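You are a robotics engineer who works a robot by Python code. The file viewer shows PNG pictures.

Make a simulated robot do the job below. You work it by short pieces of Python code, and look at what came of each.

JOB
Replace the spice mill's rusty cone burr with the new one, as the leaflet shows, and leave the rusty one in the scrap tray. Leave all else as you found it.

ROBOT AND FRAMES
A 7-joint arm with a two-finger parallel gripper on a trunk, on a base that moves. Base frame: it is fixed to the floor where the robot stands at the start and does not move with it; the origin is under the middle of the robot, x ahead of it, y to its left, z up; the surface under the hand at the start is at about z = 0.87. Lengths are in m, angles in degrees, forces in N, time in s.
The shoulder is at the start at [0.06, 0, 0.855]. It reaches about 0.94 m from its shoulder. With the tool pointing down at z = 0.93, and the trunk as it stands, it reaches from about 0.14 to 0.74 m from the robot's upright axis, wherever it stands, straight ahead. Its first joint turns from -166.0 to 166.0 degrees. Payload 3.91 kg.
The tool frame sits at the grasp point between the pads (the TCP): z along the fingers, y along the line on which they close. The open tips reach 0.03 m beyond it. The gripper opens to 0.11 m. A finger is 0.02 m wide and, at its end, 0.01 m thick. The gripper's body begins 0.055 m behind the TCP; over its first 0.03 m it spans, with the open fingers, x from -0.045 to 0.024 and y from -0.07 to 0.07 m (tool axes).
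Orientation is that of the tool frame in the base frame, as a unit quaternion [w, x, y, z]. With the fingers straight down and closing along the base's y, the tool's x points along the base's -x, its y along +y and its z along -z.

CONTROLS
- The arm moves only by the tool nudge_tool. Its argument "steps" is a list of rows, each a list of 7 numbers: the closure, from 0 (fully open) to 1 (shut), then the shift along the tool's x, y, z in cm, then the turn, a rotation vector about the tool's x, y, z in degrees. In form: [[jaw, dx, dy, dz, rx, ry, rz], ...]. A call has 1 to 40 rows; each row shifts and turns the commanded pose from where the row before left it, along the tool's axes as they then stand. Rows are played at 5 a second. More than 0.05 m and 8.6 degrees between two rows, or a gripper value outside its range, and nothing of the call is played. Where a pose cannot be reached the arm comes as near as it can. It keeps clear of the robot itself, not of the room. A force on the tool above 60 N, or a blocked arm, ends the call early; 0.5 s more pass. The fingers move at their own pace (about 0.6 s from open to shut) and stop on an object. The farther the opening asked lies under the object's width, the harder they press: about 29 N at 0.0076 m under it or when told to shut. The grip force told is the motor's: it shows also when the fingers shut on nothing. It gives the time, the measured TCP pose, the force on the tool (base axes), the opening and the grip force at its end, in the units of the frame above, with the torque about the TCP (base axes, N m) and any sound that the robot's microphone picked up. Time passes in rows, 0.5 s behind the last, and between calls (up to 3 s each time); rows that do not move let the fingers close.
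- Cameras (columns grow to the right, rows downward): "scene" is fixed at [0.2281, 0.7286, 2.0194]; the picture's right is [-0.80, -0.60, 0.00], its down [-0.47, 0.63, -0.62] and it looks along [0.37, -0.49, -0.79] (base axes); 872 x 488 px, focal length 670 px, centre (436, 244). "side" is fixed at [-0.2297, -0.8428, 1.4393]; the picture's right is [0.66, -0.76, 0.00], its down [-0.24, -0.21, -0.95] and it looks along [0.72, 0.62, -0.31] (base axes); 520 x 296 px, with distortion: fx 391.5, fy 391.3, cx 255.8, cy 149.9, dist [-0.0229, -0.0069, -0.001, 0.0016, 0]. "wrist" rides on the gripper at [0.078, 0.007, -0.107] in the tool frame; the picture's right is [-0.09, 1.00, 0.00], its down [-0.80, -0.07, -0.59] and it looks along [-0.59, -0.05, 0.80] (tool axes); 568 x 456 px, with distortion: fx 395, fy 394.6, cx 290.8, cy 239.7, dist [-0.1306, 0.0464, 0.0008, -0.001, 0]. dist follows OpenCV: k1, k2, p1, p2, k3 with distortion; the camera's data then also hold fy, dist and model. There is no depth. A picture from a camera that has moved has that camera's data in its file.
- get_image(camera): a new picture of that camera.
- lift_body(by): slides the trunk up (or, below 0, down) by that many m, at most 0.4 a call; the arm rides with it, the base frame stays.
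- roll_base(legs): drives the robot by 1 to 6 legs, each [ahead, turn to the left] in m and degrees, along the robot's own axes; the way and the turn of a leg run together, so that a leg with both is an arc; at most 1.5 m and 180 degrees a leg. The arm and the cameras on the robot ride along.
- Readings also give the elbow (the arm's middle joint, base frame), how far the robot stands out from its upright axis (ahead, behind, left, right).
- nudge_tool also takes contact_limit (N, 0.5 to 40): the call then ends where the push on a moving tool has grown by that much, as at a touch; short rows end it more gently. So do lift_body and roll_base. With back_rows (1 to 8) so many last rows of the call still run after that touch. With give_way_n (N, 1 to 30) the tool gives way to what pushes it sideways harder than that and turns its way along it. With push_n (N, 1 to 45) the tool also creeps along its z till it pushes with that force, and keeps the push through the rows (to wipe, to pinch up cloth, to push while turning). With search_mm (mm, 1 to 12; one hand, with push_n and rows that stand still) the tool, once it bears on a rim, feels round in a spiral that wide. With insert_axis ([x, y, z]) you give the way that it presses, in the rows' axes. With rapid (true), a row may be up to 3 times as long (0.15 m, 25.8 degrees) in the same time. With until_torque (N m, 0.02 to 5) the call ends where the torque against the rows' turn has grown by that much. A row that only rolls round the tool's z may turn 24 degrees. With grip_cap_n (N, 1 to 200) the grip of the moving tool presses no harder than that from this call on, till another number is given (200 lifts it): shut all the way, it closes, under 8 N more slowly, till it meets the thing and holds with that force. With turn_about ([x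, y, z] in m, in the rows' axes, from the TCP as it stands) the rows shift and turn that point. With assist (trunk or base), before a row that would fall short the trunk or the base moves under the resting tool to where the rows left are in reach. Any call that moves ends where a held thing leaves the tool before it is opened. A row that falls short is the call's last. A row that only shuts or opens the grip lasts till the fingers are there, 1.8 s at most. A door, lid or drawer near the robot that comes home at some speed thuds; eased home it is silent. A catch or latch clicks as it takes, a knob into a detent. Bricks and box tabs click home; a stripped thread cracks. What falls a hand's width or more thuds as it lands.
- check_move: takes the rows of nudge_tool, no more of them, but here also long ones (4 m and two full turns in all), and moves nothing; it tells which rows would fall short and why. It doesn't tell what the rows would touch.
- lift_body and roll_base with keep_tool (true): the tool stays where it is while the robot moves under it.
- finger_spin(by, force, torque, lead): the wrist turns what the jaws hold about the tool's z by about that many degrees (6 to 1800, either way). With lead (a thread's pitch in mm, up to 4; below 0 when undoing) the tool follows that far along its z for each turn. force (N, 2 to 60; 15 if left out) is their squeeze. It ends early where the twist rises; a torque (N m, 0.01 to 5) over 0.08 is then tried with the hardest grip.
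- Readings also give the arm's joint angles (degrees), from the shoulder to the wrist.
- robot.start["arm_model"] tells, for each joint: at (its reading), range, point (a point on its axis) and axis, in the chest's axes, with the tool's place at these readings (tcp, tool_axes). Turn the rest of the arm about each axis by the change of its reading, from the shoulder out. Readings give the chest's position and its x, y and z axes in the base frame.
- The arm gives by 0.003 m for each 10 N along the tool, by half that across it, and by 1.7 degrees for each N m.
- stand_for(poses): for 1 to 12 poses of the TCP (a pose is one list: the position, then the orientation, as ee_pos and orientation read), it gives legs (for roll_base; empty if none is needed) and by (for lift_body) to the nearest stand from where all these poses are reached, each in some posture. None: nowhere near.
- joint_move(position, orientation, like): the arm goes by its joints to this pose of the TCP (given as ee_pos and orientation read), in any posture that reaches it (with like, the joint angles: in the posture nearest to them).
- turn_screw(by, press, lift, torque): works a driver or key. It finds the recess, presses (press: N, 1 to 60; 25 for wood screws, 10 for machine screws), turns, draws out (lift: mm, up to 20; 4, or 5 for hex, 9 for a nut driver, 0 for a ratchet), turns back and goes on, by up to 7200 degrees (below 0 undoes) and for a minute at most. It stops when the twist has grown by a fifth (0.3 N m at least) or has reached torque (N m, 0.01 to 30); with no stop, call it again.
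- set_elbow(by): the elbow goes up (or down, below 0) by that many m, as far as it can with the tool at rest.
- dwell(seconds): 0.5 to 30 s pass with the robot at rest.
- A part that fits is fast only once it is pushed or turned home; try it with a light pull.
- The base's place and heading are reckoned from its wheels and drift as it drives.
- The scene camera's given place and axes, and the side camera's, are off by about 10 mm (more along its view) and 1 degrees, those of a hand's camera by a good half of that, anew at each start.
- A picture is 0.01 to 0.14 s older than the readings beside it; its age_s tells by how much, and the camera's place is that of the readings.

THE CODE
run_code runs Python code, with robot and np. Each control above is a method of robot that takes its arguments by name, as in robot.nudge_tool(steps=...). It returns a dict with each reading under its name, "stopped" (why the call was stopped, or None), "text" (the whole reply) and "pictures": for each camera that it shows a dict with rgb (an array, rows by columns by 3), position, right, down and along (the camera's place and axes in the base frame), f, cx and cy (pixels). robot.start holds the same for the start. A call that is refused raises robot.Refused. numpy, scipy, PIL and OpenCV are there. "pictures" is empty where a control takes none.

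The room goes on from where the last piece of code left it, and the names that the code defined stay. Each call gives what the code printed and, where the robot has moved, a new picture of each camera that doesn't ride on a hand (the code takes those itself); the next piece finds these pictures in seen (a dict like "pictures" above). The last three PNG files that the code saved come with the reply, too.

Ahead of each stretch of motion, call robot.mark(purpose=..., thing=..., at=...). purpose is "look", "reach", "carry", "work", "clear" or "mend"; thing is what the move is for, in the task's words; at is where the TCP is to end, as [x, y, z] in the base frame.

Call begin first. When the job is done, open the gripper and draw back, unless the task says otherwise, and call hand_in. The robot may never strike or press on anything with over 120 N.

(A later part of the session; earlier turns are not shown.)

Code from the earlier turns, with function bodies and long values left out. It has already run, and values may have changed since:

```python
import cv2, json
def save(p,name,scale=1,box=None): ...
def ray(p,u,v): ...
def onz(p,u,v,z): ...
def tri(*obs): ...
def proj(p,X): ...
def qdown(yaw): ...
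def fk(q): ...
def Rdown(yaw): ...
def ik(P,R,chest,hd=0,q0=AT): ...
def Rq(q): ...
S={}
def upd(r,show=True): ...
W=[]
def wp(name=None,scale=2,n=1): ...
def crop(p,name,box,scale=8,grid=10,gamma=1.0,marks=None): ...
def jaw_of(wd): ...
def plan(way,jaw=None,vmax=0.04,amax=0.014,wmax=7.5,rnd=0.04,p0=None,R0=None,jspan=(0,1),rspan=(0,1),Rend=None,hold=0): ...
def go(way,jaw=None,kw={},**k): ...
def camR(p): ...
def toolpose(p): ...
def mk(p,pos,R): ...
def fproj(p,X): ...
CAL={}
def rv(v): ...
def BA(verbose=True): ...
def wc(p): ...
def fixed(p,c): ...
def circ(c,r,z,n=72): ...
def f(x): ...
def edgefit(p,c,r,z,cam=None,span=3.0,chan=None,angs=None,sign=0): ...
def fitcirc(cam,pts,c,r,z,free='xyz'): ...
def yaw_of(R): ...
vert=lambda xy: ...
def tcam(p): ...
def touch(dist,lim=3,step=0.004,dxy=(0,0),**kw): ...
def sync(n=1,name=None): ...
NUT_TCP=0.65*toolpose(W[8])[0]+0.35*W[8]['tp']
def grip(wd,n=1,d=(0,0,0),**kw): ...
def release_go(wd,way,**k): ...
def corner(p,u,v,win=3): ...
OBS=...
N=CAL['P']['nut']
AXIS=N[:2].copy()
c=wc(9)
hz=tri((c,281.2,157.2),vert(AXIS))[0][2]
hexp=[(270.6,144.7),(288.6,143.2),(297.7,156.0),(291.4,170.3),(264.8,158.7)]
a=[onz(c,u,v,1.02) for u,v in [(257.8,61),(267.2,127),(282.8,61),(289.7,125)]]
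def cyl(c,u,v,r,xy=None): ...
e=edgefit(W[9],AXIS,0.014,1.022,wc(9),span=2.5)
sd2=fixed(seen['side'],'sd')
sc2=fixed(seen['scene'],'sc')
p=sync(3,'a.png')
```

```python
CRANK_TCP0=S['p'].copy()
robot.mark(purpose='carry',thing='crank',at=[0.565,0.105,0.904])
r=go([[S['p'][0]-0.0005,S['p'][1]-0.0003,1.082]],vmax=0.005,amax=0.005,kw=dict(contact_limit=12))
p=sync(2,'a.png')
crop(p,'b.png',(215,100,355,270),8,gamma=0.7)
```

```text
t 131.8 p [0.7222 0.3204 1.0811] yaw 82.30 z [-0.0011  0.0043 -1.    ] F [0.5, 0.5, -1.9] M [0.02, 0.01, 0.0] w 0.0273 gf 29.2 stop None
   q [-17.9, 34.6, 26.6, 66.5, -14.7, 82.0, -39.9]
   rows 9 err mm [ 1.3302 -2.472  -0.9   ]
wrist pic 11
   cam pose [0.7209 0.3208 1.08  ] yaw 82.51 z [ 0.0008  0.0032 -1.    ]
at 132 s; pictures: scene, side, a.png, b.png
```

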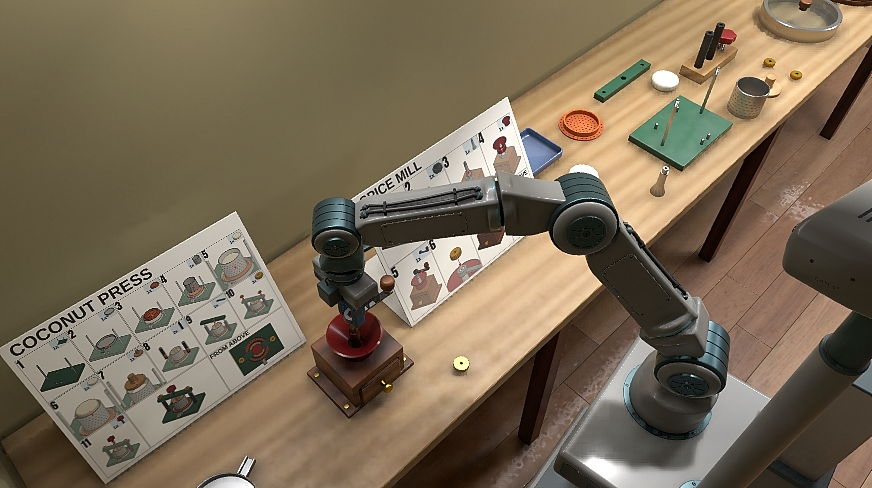

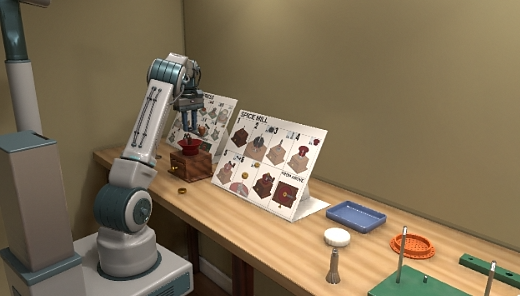

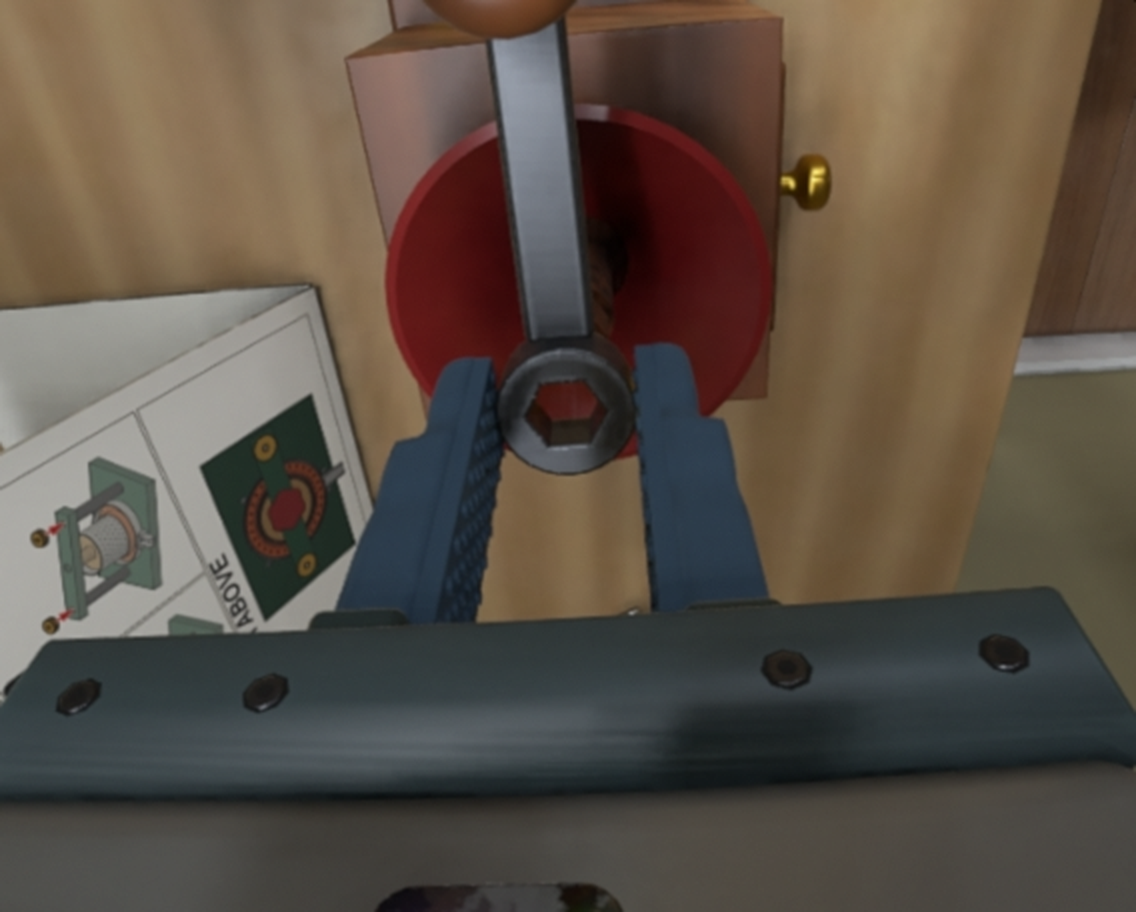

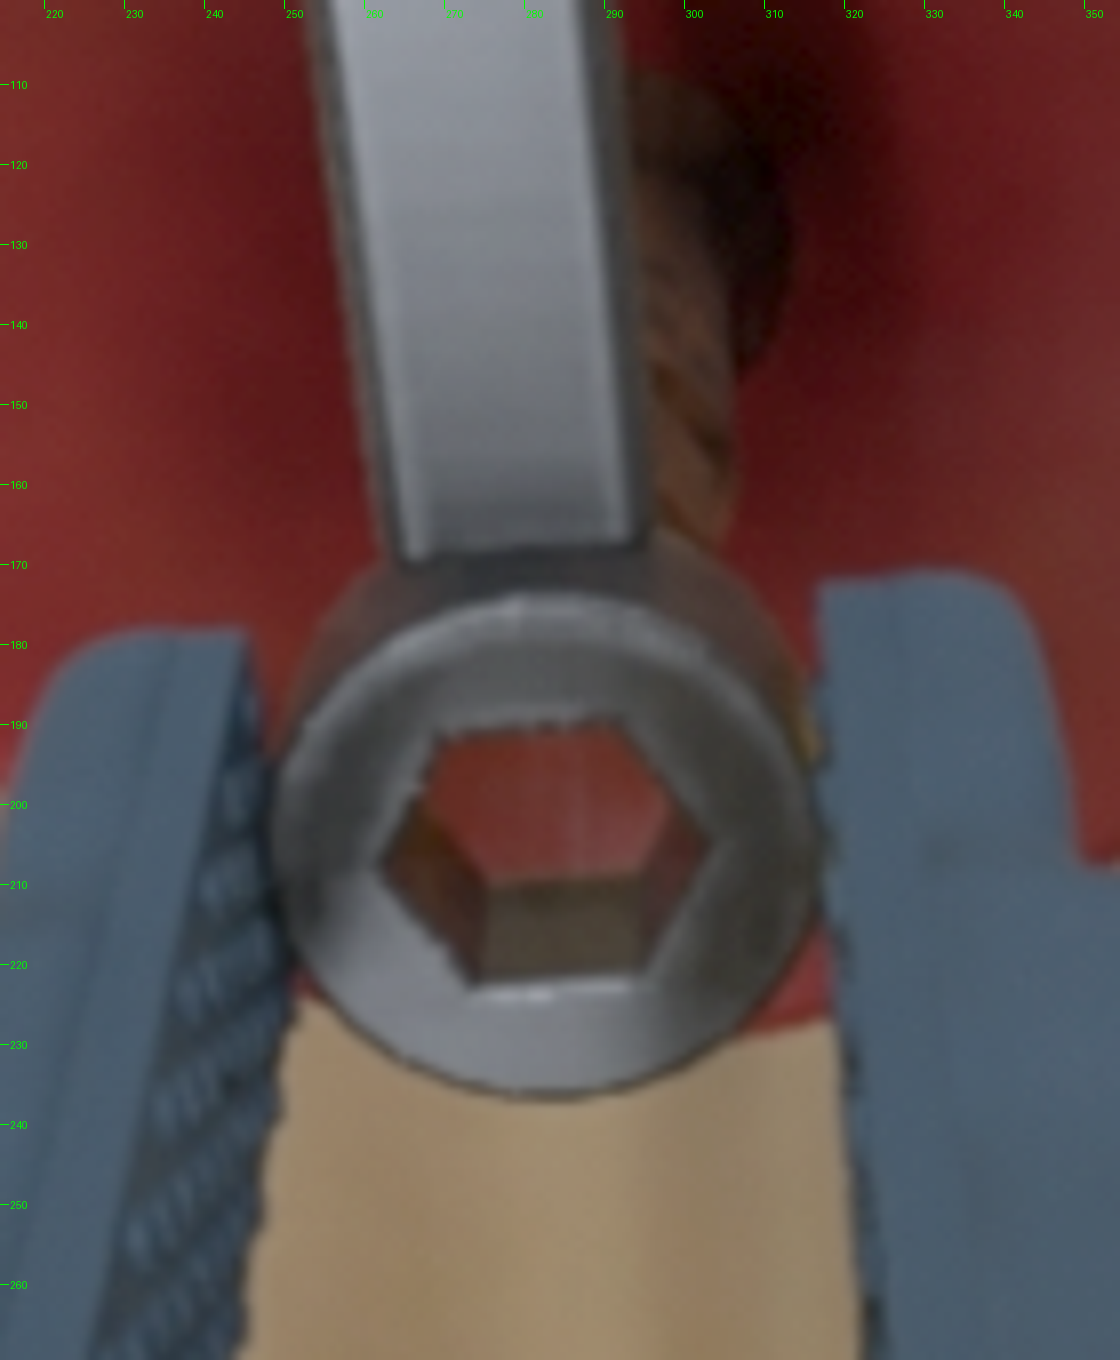

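```python
CRP=np.array([0.565,0.115])
r=go([[0.71,0.312,1.10],[CRP[0],CRP[1],1.05],[CRP[0],CRP[1],0.913]],Rend=Rdown(82.4),rnd=0.08,vmax=0.035,amax=0.01)
r=touch(0.018,3,0.003)
p=sync(2,'a.png');CRANK_TCP1=S['p'].copy();print(CRANK_TCP1)
```

```text
t 135.3 p [0.5649 0.1172 0.9134] yaw 82.30 z [-0.0032 -0.0055 -1.    ] F [0.4, 0.3, -1.0] M [0.05, -0.02, 0.03] w 0.0273 gf 29.2 stop None
   q [1.2, 11.8, 22.5, 130.9, -7.5, 38.6, -55.5]
   rows 15 err mm [-0.1  2.2  0.4]
t 137.0 p [0.5639 0.1159 0.9011] yaw 82.30 z [-0.0019 -0.007  -1.    ] F [0.0, -0.4, 0.9] M [0.0, 0.02, 0.0] w 0.0273 gf 28.8 stop stopped in row 6: the force on the tool changed by as much as was asked; the commanded pose now lies on the row's line, as far along as the tool got
   q [0.7, 13.2, 22.0, 131.6, -8.8, 36.6, -54.5]
["joints allow a turn about the tool's z of: [300.0, -170.0]", "stopped in row 6: the force on the tool changed by as much as was asked; the commanded pose now lies on the row's line, as far along as the tool got"]
wrist pic 12
   cam pose [0.564  0.115  0.9017] yaw 82.44 z [-0.0018 -0.0075 -1.    ]
[0.564  0.1153 0.9015]
at 137 s; pictures: scene, side, a.png
```

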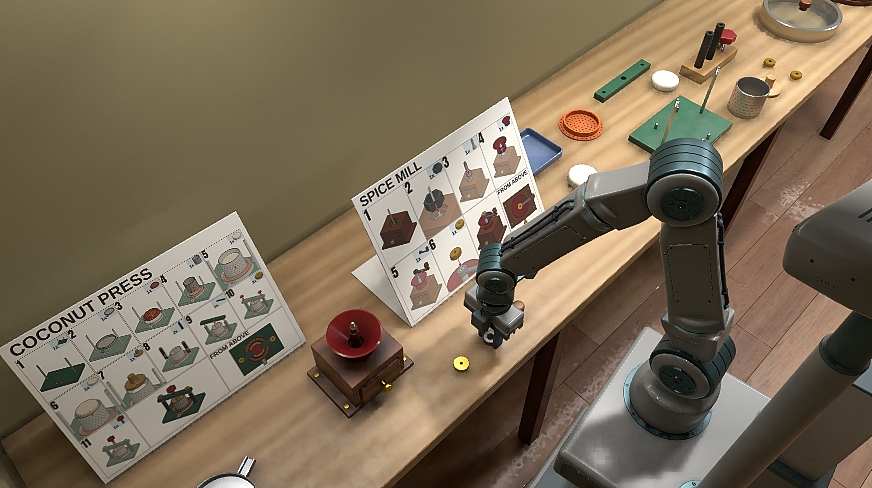

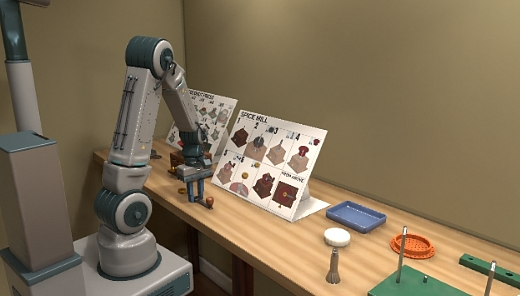

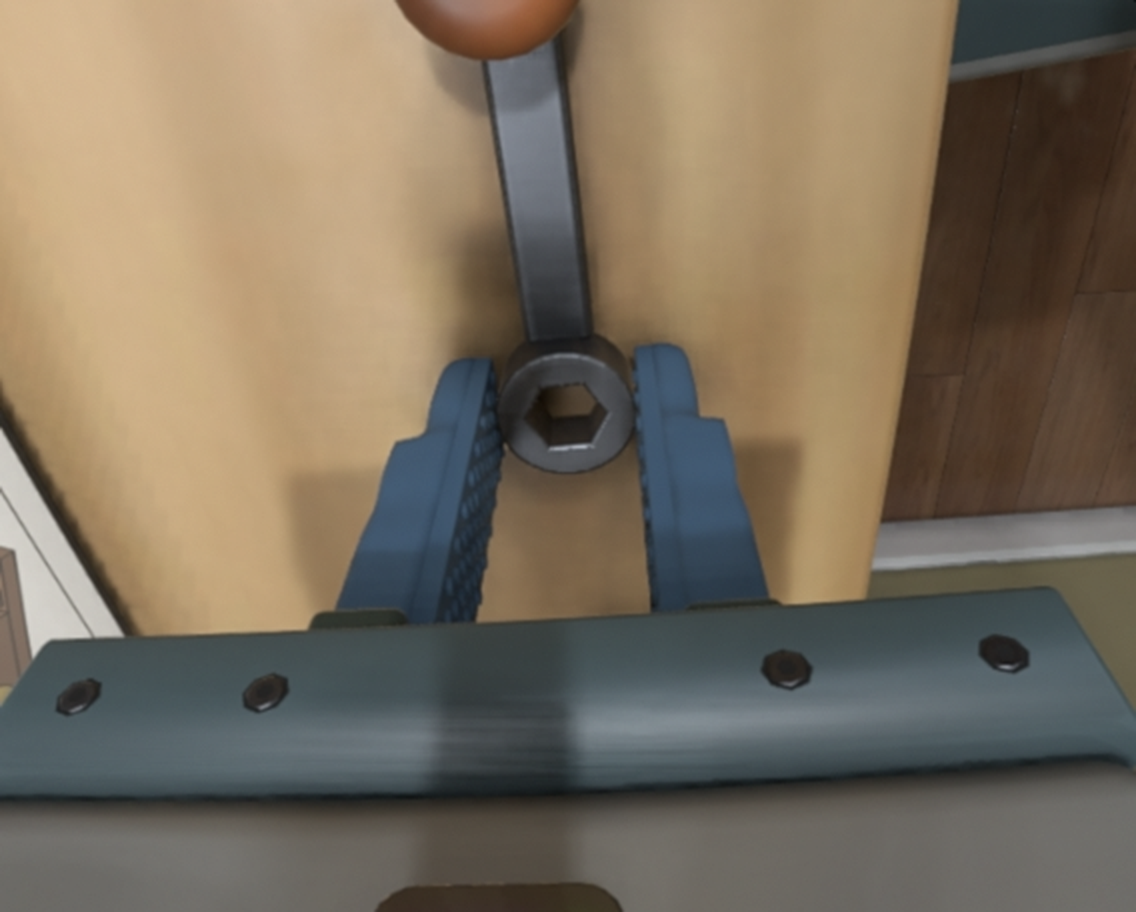

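```python
robot.mark(purpose='clear',thing='crank',at=[0.565,0.115,0.96])
pp,RR=S['p'].copy(),S['R'].copy()
r=grip(0.046);S['p'],S['R']=pp,RR
p=wp('b.png',2,2)
robot.mark(purpose='reach',thing='hopper',at=[0.7205,0.3226,1.018])
r=go([[0.564,0.118,1.05],[AXIS[0]-0.02,AXIS[1]-0.02,1.125],[AXIS[0]+0.001,AXIS[1],1.085]],jaw=0.0,jspan=(0.2,1),Rend=Rdown(82.4),rnd=0.07)
p=sync(3,'a.png')
e=edgefit(p,AXIS,0.05,1.003,wc(p),span=4);print(fitcirc(wc(p),e,AXIS,0.05,1.003,'xyz'))
crop(p,'c.png',(215,70,355,220),8,gamma=0.6)
```

```text
t 137.6 p [0.5639 0.116  0.901 ] yaw 82.30 z [-0.0019 -0.007  -1.    ] F [-0.3, -0.4, -0.6] M [-0.04, 0.01, 0.02] w 0.0461 gf 0.1 stop None
   q [0.7, 13.3, 22.0, 131.6, -8.8, 36.6, -54.4]
wrist pic 13
t 140.9 p [0.7201 0.3212 1.0853] yaw 82.30 z [-0.0026  0.003  -1.    ] F [0.5, -0.5, -0.7] M [-0.02, -0.02, 0.02] w 0.1099 gf 0.1 stop None
   q [-18.0, 34.6, 26.7, 66.0, -14.7, 82.6, -39.8]
   rows 14 err mm [-1.4083 -1.4483  0.3   ]
wrist pic 14
   cam pose [0.7209 0.3221 1.0844] yaw 82.35 z [-0.001   0.0026 -1.    ]
({'x': 0.72038, 'y': 0.32391, 'z': 1.00224, 'r': 0.05}, 0.07240694250988666)
at 141 s; pictures: scene, side, b.png, a.png, c.png
```

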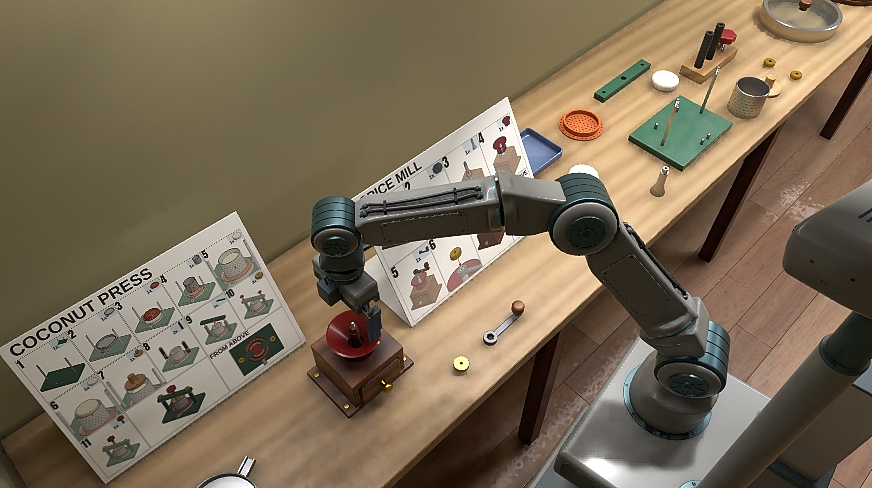

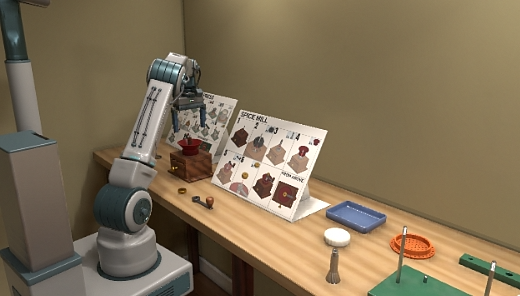

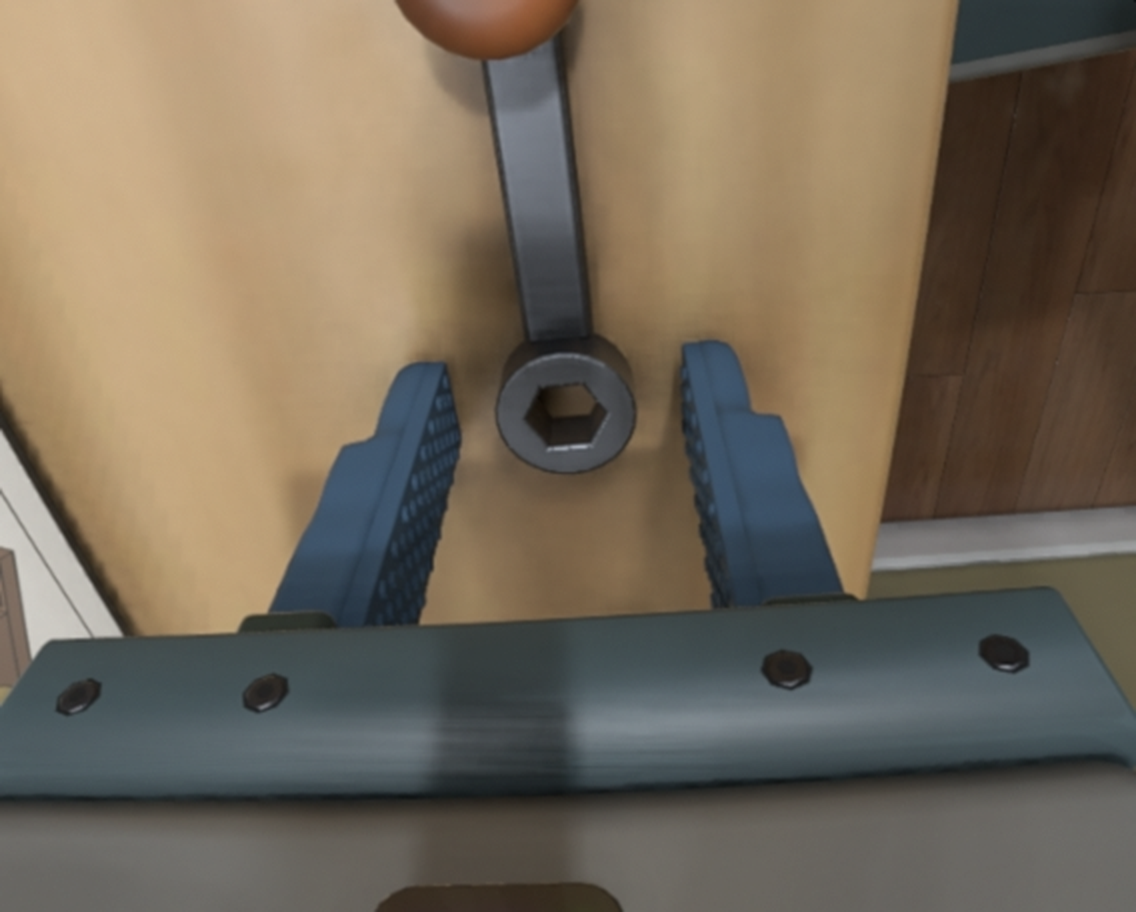

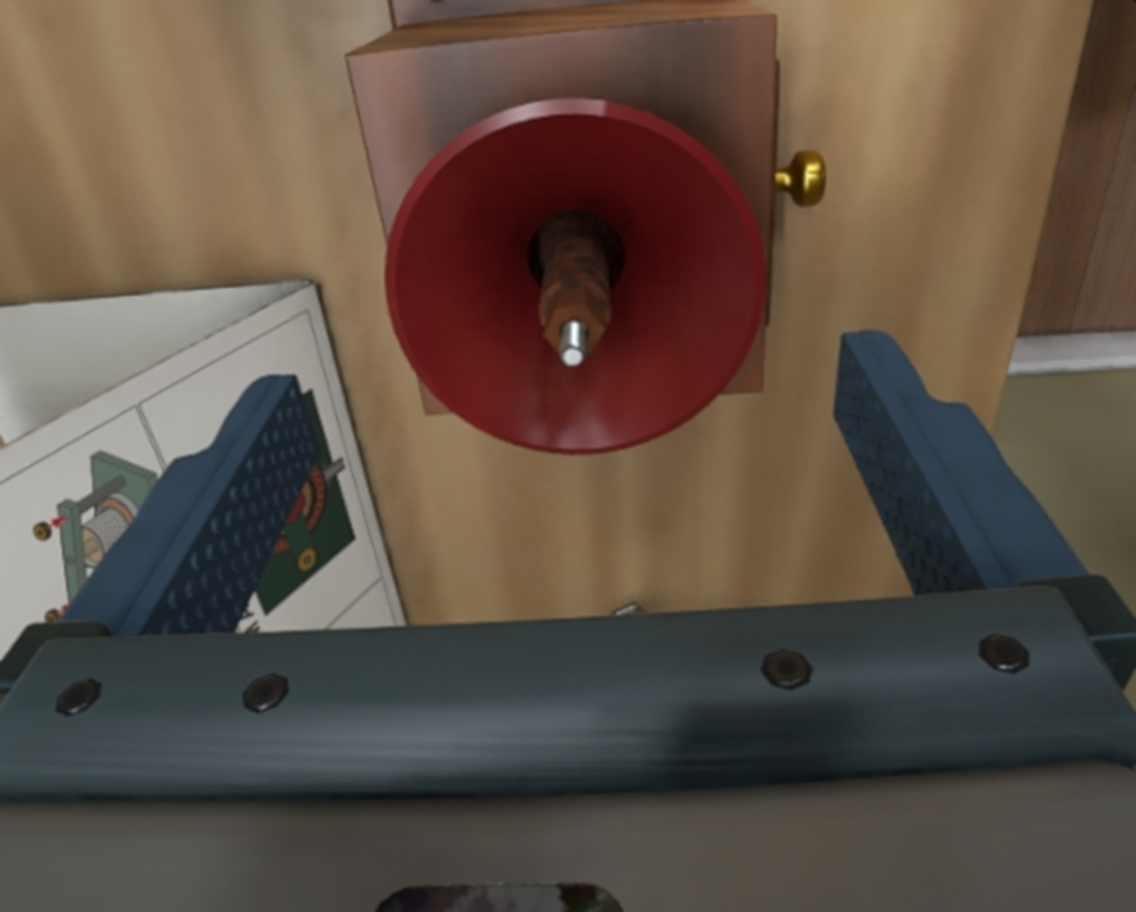

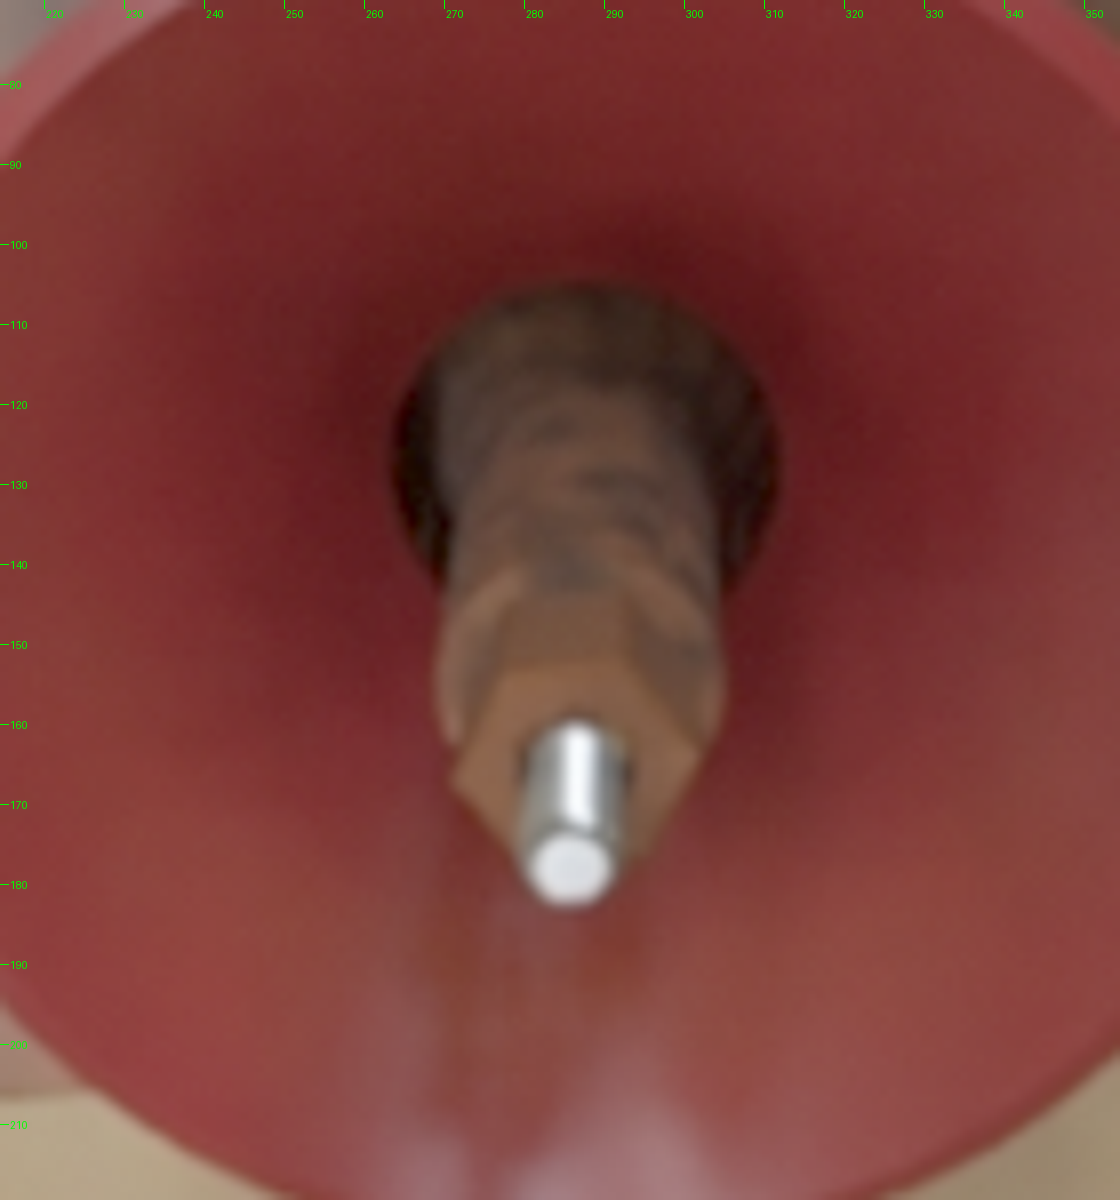

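```python
r=go([[AXIS[0],AXIS[1]-0.0005,1.018]],Rend=Rdown(82.4),vmax=0.02,amax=0.008)
r=grip(0.093,2)
p=sync(3,'a.png');HOP_TCP0=S['p'].copy()
e=edgefit(p,AXIS,0.05,1.003,wc(p),span=4);print(fitcirc(wc(p),e,AXIS,0.05,1.003,'xyz'))
```

```text
t 143.1 p [0.7218 0.3221 1.0203] yaw 82.30 z [-0.0026  0.003  -1.    ] F [-0.7, 0.0, -0.1] M [-0.02, -0.01, -0.02] w 0.1099 gf 0.0 stop None
   q [-17.5, 36.1, 25.9, 74.1, -15.4, 73.1, -38.8]
   rows 6 err mm [ 1.2917 -0.0483  2.3   ]
t 143.8 p [0.7198 0.3219 1.0198] yaw 82.46 z [-0.0028  0.0002 -1.    ] F [-5.2, -0.6, -0.4] M [0.0, -0.1, -0.03] w 0.0991 gf 22.9 stop None
   q [-17.5, 36.3, 26.0, 74.0, -15.4, 73.3, -38.8]
wrist pic 15
   cam pose [0.7209 0.3234 1.0195] yaw 82.35 z [-0.0021  0.0024 -1.    ]
({'x': 0.72088, 'y': 0.32414, 'z': 1.00298, 'r': 0.05}, 0.09785944206187891)
at 144 s; pictures: scene, side, a.png
```

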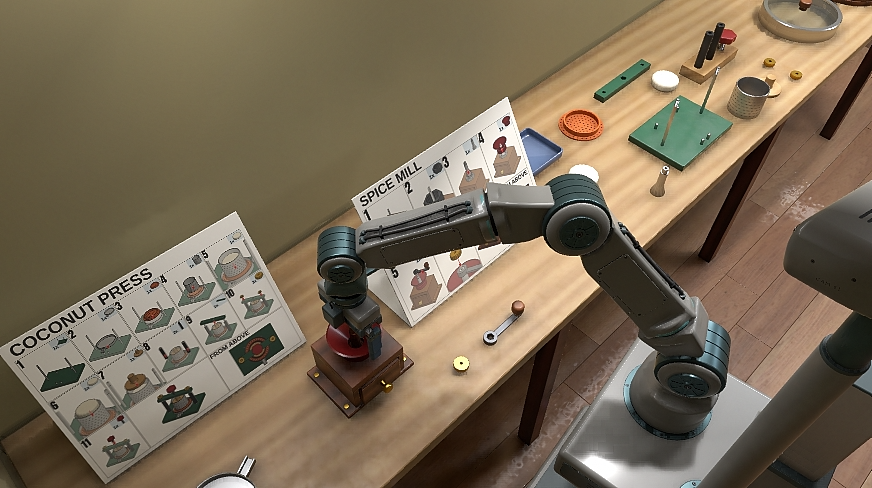

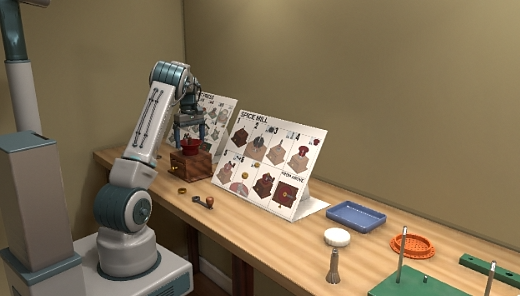

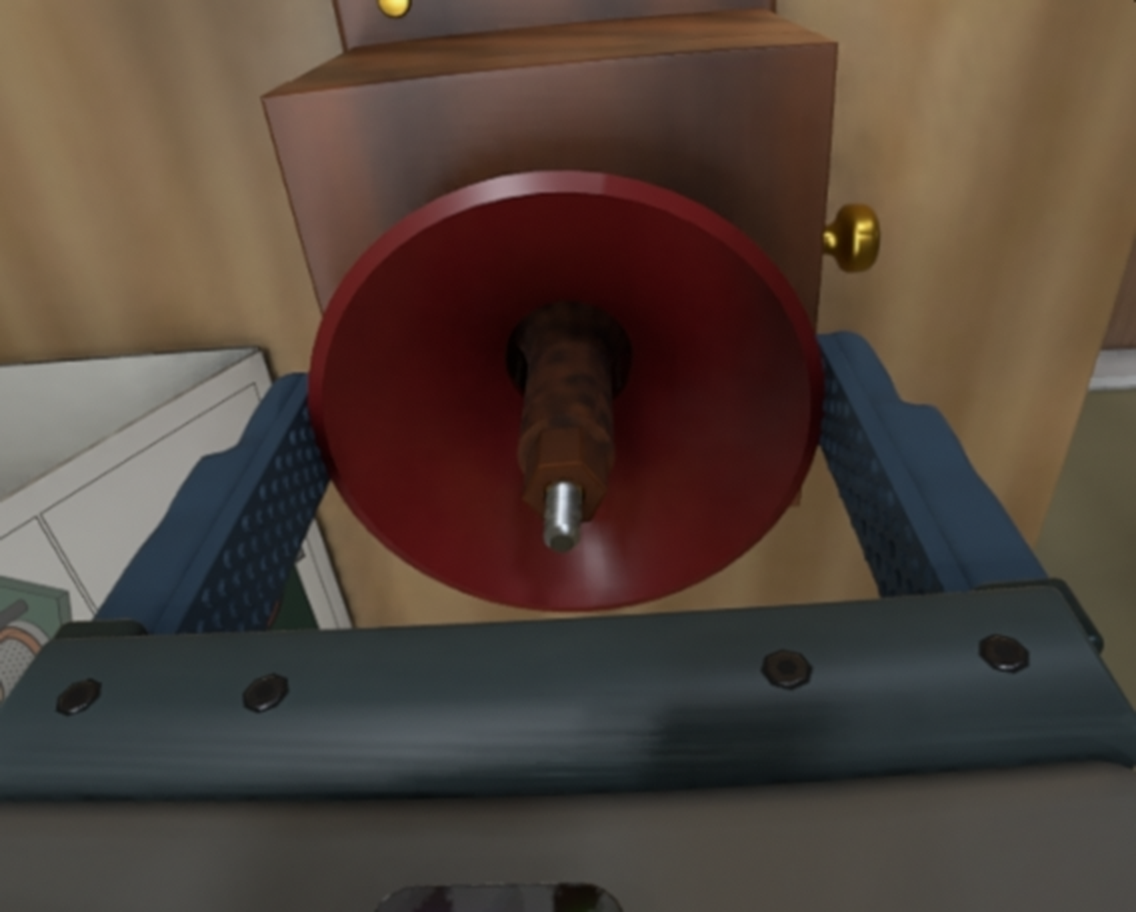

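```python
robot.mark(purpose='carry',thing='hopper',at=[0.55,-0.07,0.932])
x0,y0=S['p'][0]-0.0008,S['p'][1]+0.0002
r=go([[x0,y0,1.024],[x0,y0,1.116]],vmax=0.005,amax=0.004,rnd=0.002,kw=dict(contact_limit=12))
p=sync(2,'a.png')
```

```text
t 148.4 p [0.7205 0.3216 1.1182] yaw 82.46 z [-0.0028  0.0002 -1.    ] F [-0.5, 0.3, -1.8] M [0.02, -0.01, -0.02] w 0.0991 gf 22.8 stop None
   q [-18.9, 34.3, 26.5, 60.9, -14.3, 87.8, -40.5]
   rows 21 err mm [ 0.7872 -1.4968  2.2   ]
wrist pic 16
   cam pose [0.7205 0.3229 1.1177] yaw 82.40 z [-0.0037  0.0041 -1.    ]
at 148 s; pictures: scene, side, a.png
```

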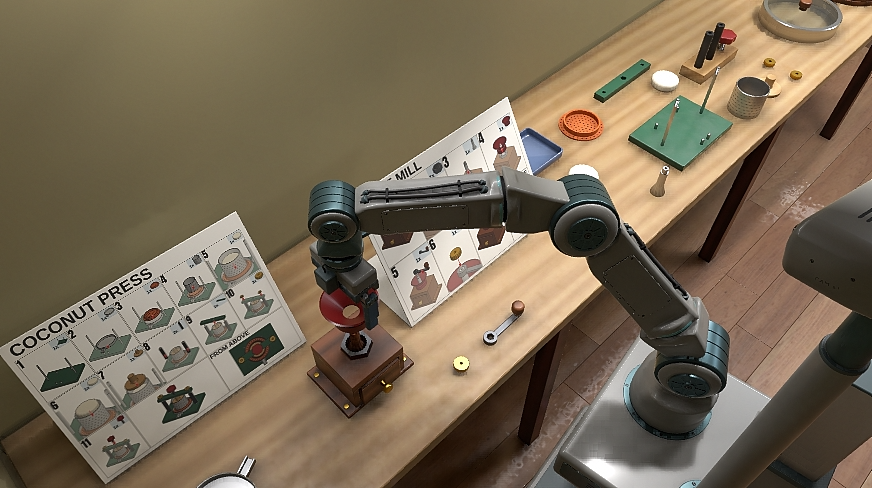

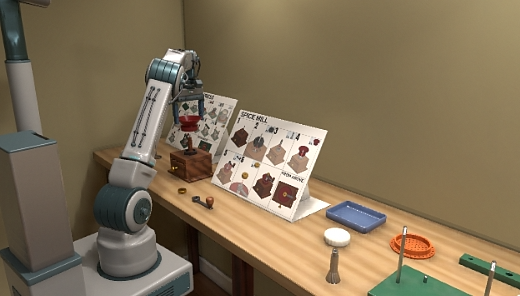

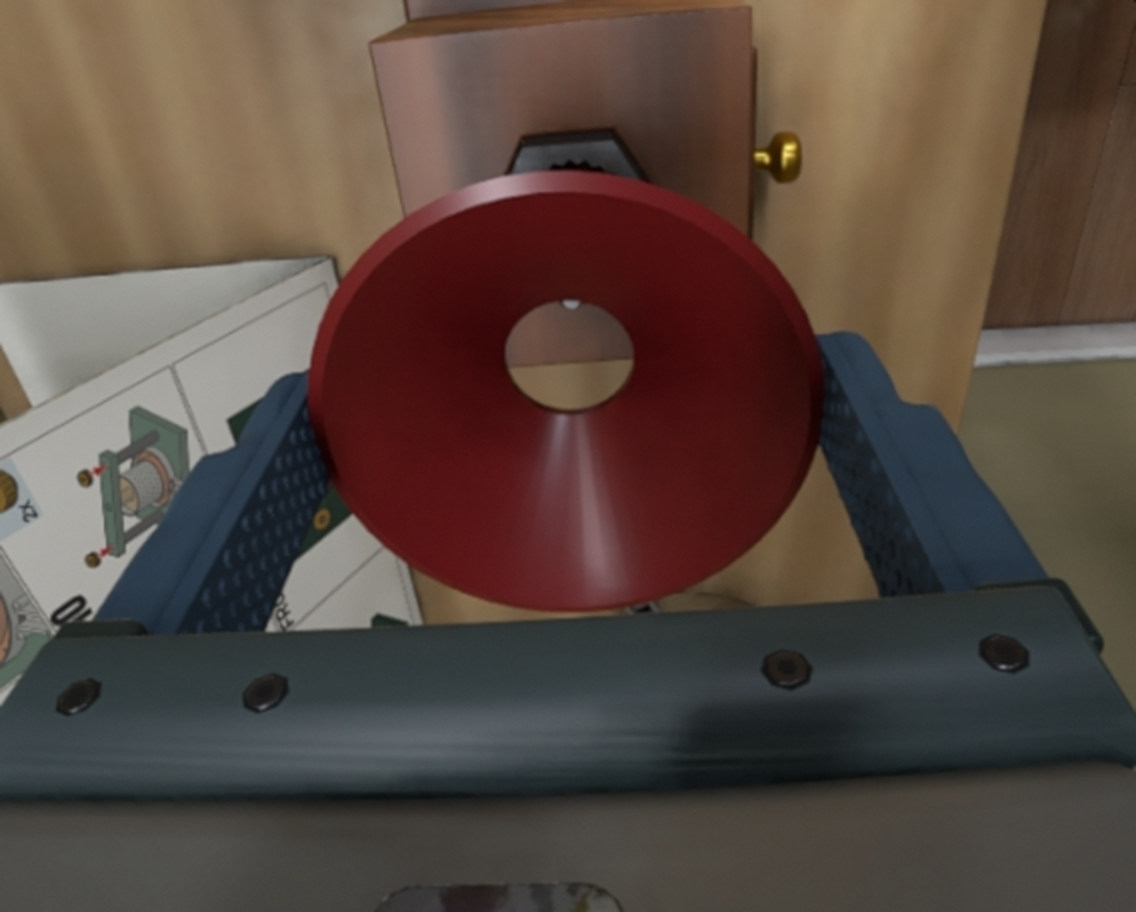

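```python
HPP=np.array([0.555,-0.065])
r=go([[0.66,0.25,1.125],[HPP[0],HPP[1],1.08],[HPP[0],HPP[1],0.942]],Rend=Rdown(82.4),rnd=0.08,vmax=0.035,amax=0.01)
r=touch(0.018,3,0.003)
p=sync(2,'a.png');HOP_TCP1=S['p'].copy();print(HOP_TCP1)
```

```text
t 152.5 p [ 0.5561 -0.0652  0.943 ] yaw 82.46 z [ 0.0028 -0.0002 -1.    ] F [1.1, -0.5, -1.3] M [0.0, 0.03, 0.02] w 0.0991 gf 22.8 stop None
   q [16.8, 4.7, 5.9, 133.1, -0.7, 42.0, -92.7]
   rows 19 err mm [ 1.1 -0.2  1. ]
t 154.0 p [ 0.5566 -0.0651  0.932 ] yaw 82.46 z [ 0.0028 -0.0002 -1.    ] F [-0.1, -0.7, -0.1] M [-0.01, 0.0, 0.03] w 0.0991 gf 23.2 stop stopped in row 5: the force on the tool changed by as much as was asked; the commanded pose now lies on the row's line, as far along as the tool got
   q [16.7, 5.9, 5.9, 133.7, -1.0, 40.3, -92.4]
["joints allow a turn about the tool's z of: [270.0, -80.0]", "stopped in row 5: the force on the tool changed by as much as was asked; the commanded pose now lies on the row's line, as far along as the tool got"]
wrist pic 17
   cam pose [ 0.5566 -0.0648  0.932 ] yaw 82.42 z [ 0.0031 -0.0005 -1.    ]
[ 0.5566 -0.0649  0.932 ]
at 154 s; pictures: scene, side, a.png
```

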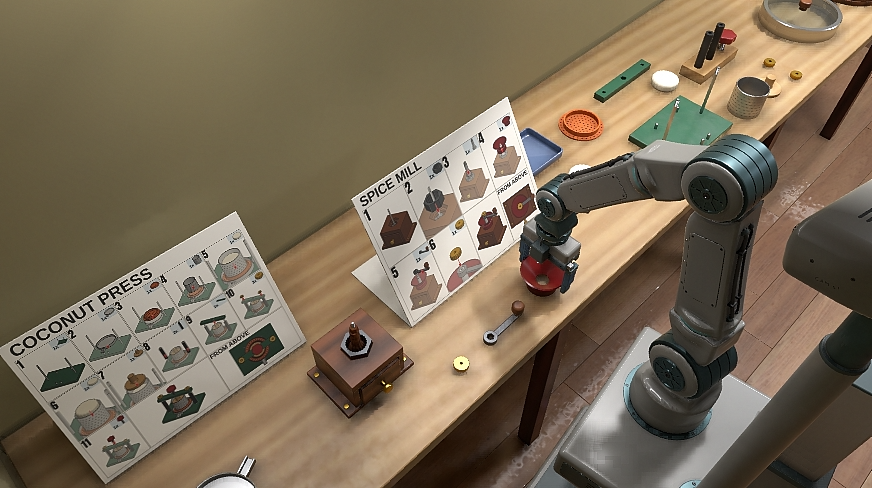

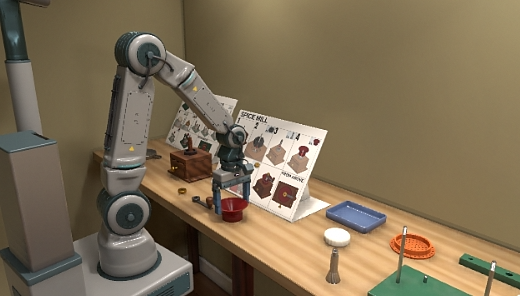

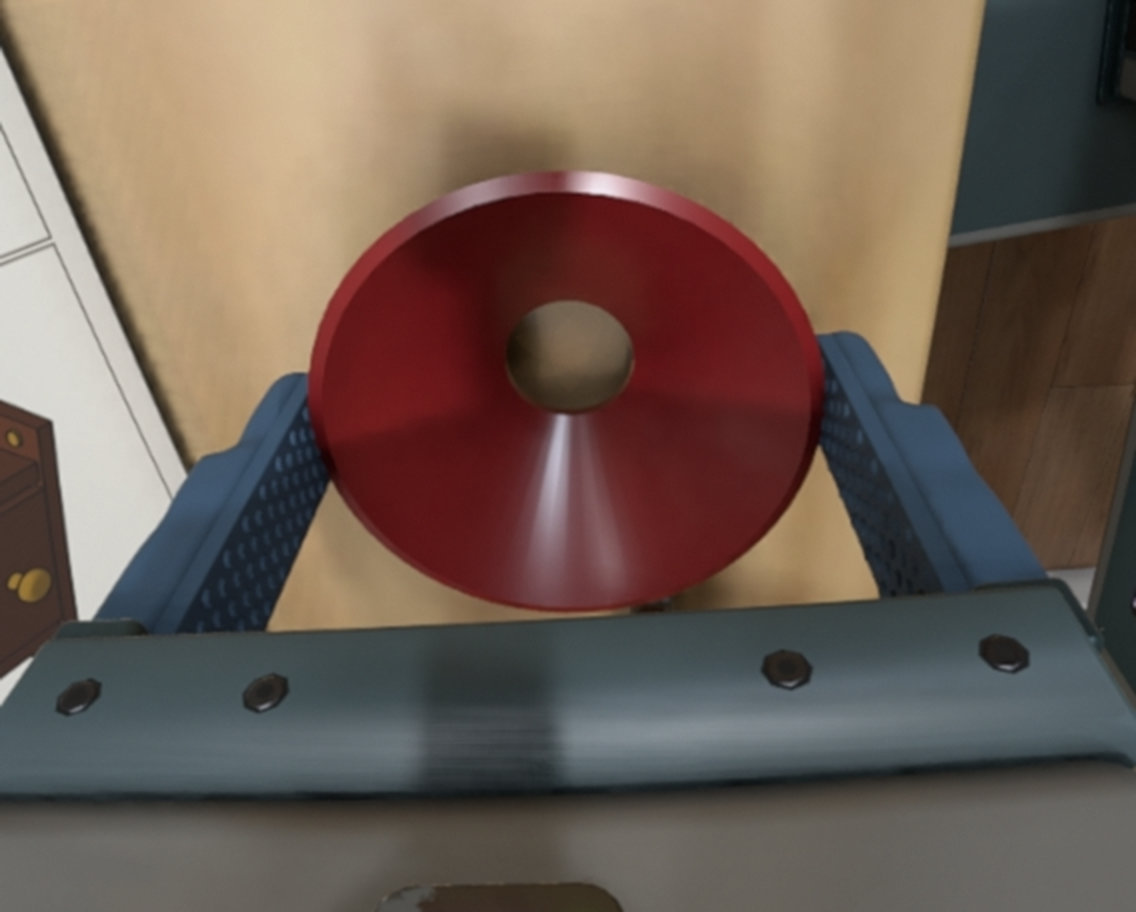

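```python
TZ=0.870
robot.mark(purpose='clear',thing='hopper',at=[0.556,-0.065,1.0])
pp,RR=S['p'].copy(),S['R'].copy()
r=grip(0.11);S['p'],S['R']=pp,RR
robot.mark(purpose='reach',thing='rusty cone burr',at=[0.7205,0.3226,1.017])
YB=-7.5
r=go([[pp[0],pp[1],1.06],[AXIS[0]-0.04,AXIS[1]-0.05,1.14],[AXIS[0]+0.001,AXIS[1],1.09]],jaw=jaw_of(0.04),jspan=(0.25,1),Rend=Rdown(YB),rspan=(0.13,0.95),rnd=0.07)
p=sync(3,'a.png')
crop(p,'b.png',(215,50,355,220),8,gamma=0.6)
```

```text
t 154.6 p [ 0.5565 -0.065   0.9319] yaw 82.46 z [ 0.0028 -0.0002 -1.    ] F [-0.2, 0.0, -0.2] M [0.02, 0.02, 0.05] w 0.11 gf 0.0 stop None
   q [16.7, 5.9, 5.9, 133.6, -1.0, 40.3, -92.4]
t 158.8 p [0.7209 0.3225 1.09  ] yaw -7.68 z [ 0.0016 -0.0061 -1.    ] F [0.6, 0.0, -0.6] M [-0.01, 0.0, 0.0] w 0.0404 gf 0.0 stop None
   q [-22.2, 33.8, 19.5, 65.0, -11.0, 83.1, 47.8]
   rows 18 err mm [-0.6083 -0.1483  0.    ]
wrist pic 18
   cam pose [0.7211 0.3221 1.0889] yaw -7.72 z [ 0.0016 -0.0045 -1.    ]
at 159 s; pictures: scene, side, a.png, b.png
```

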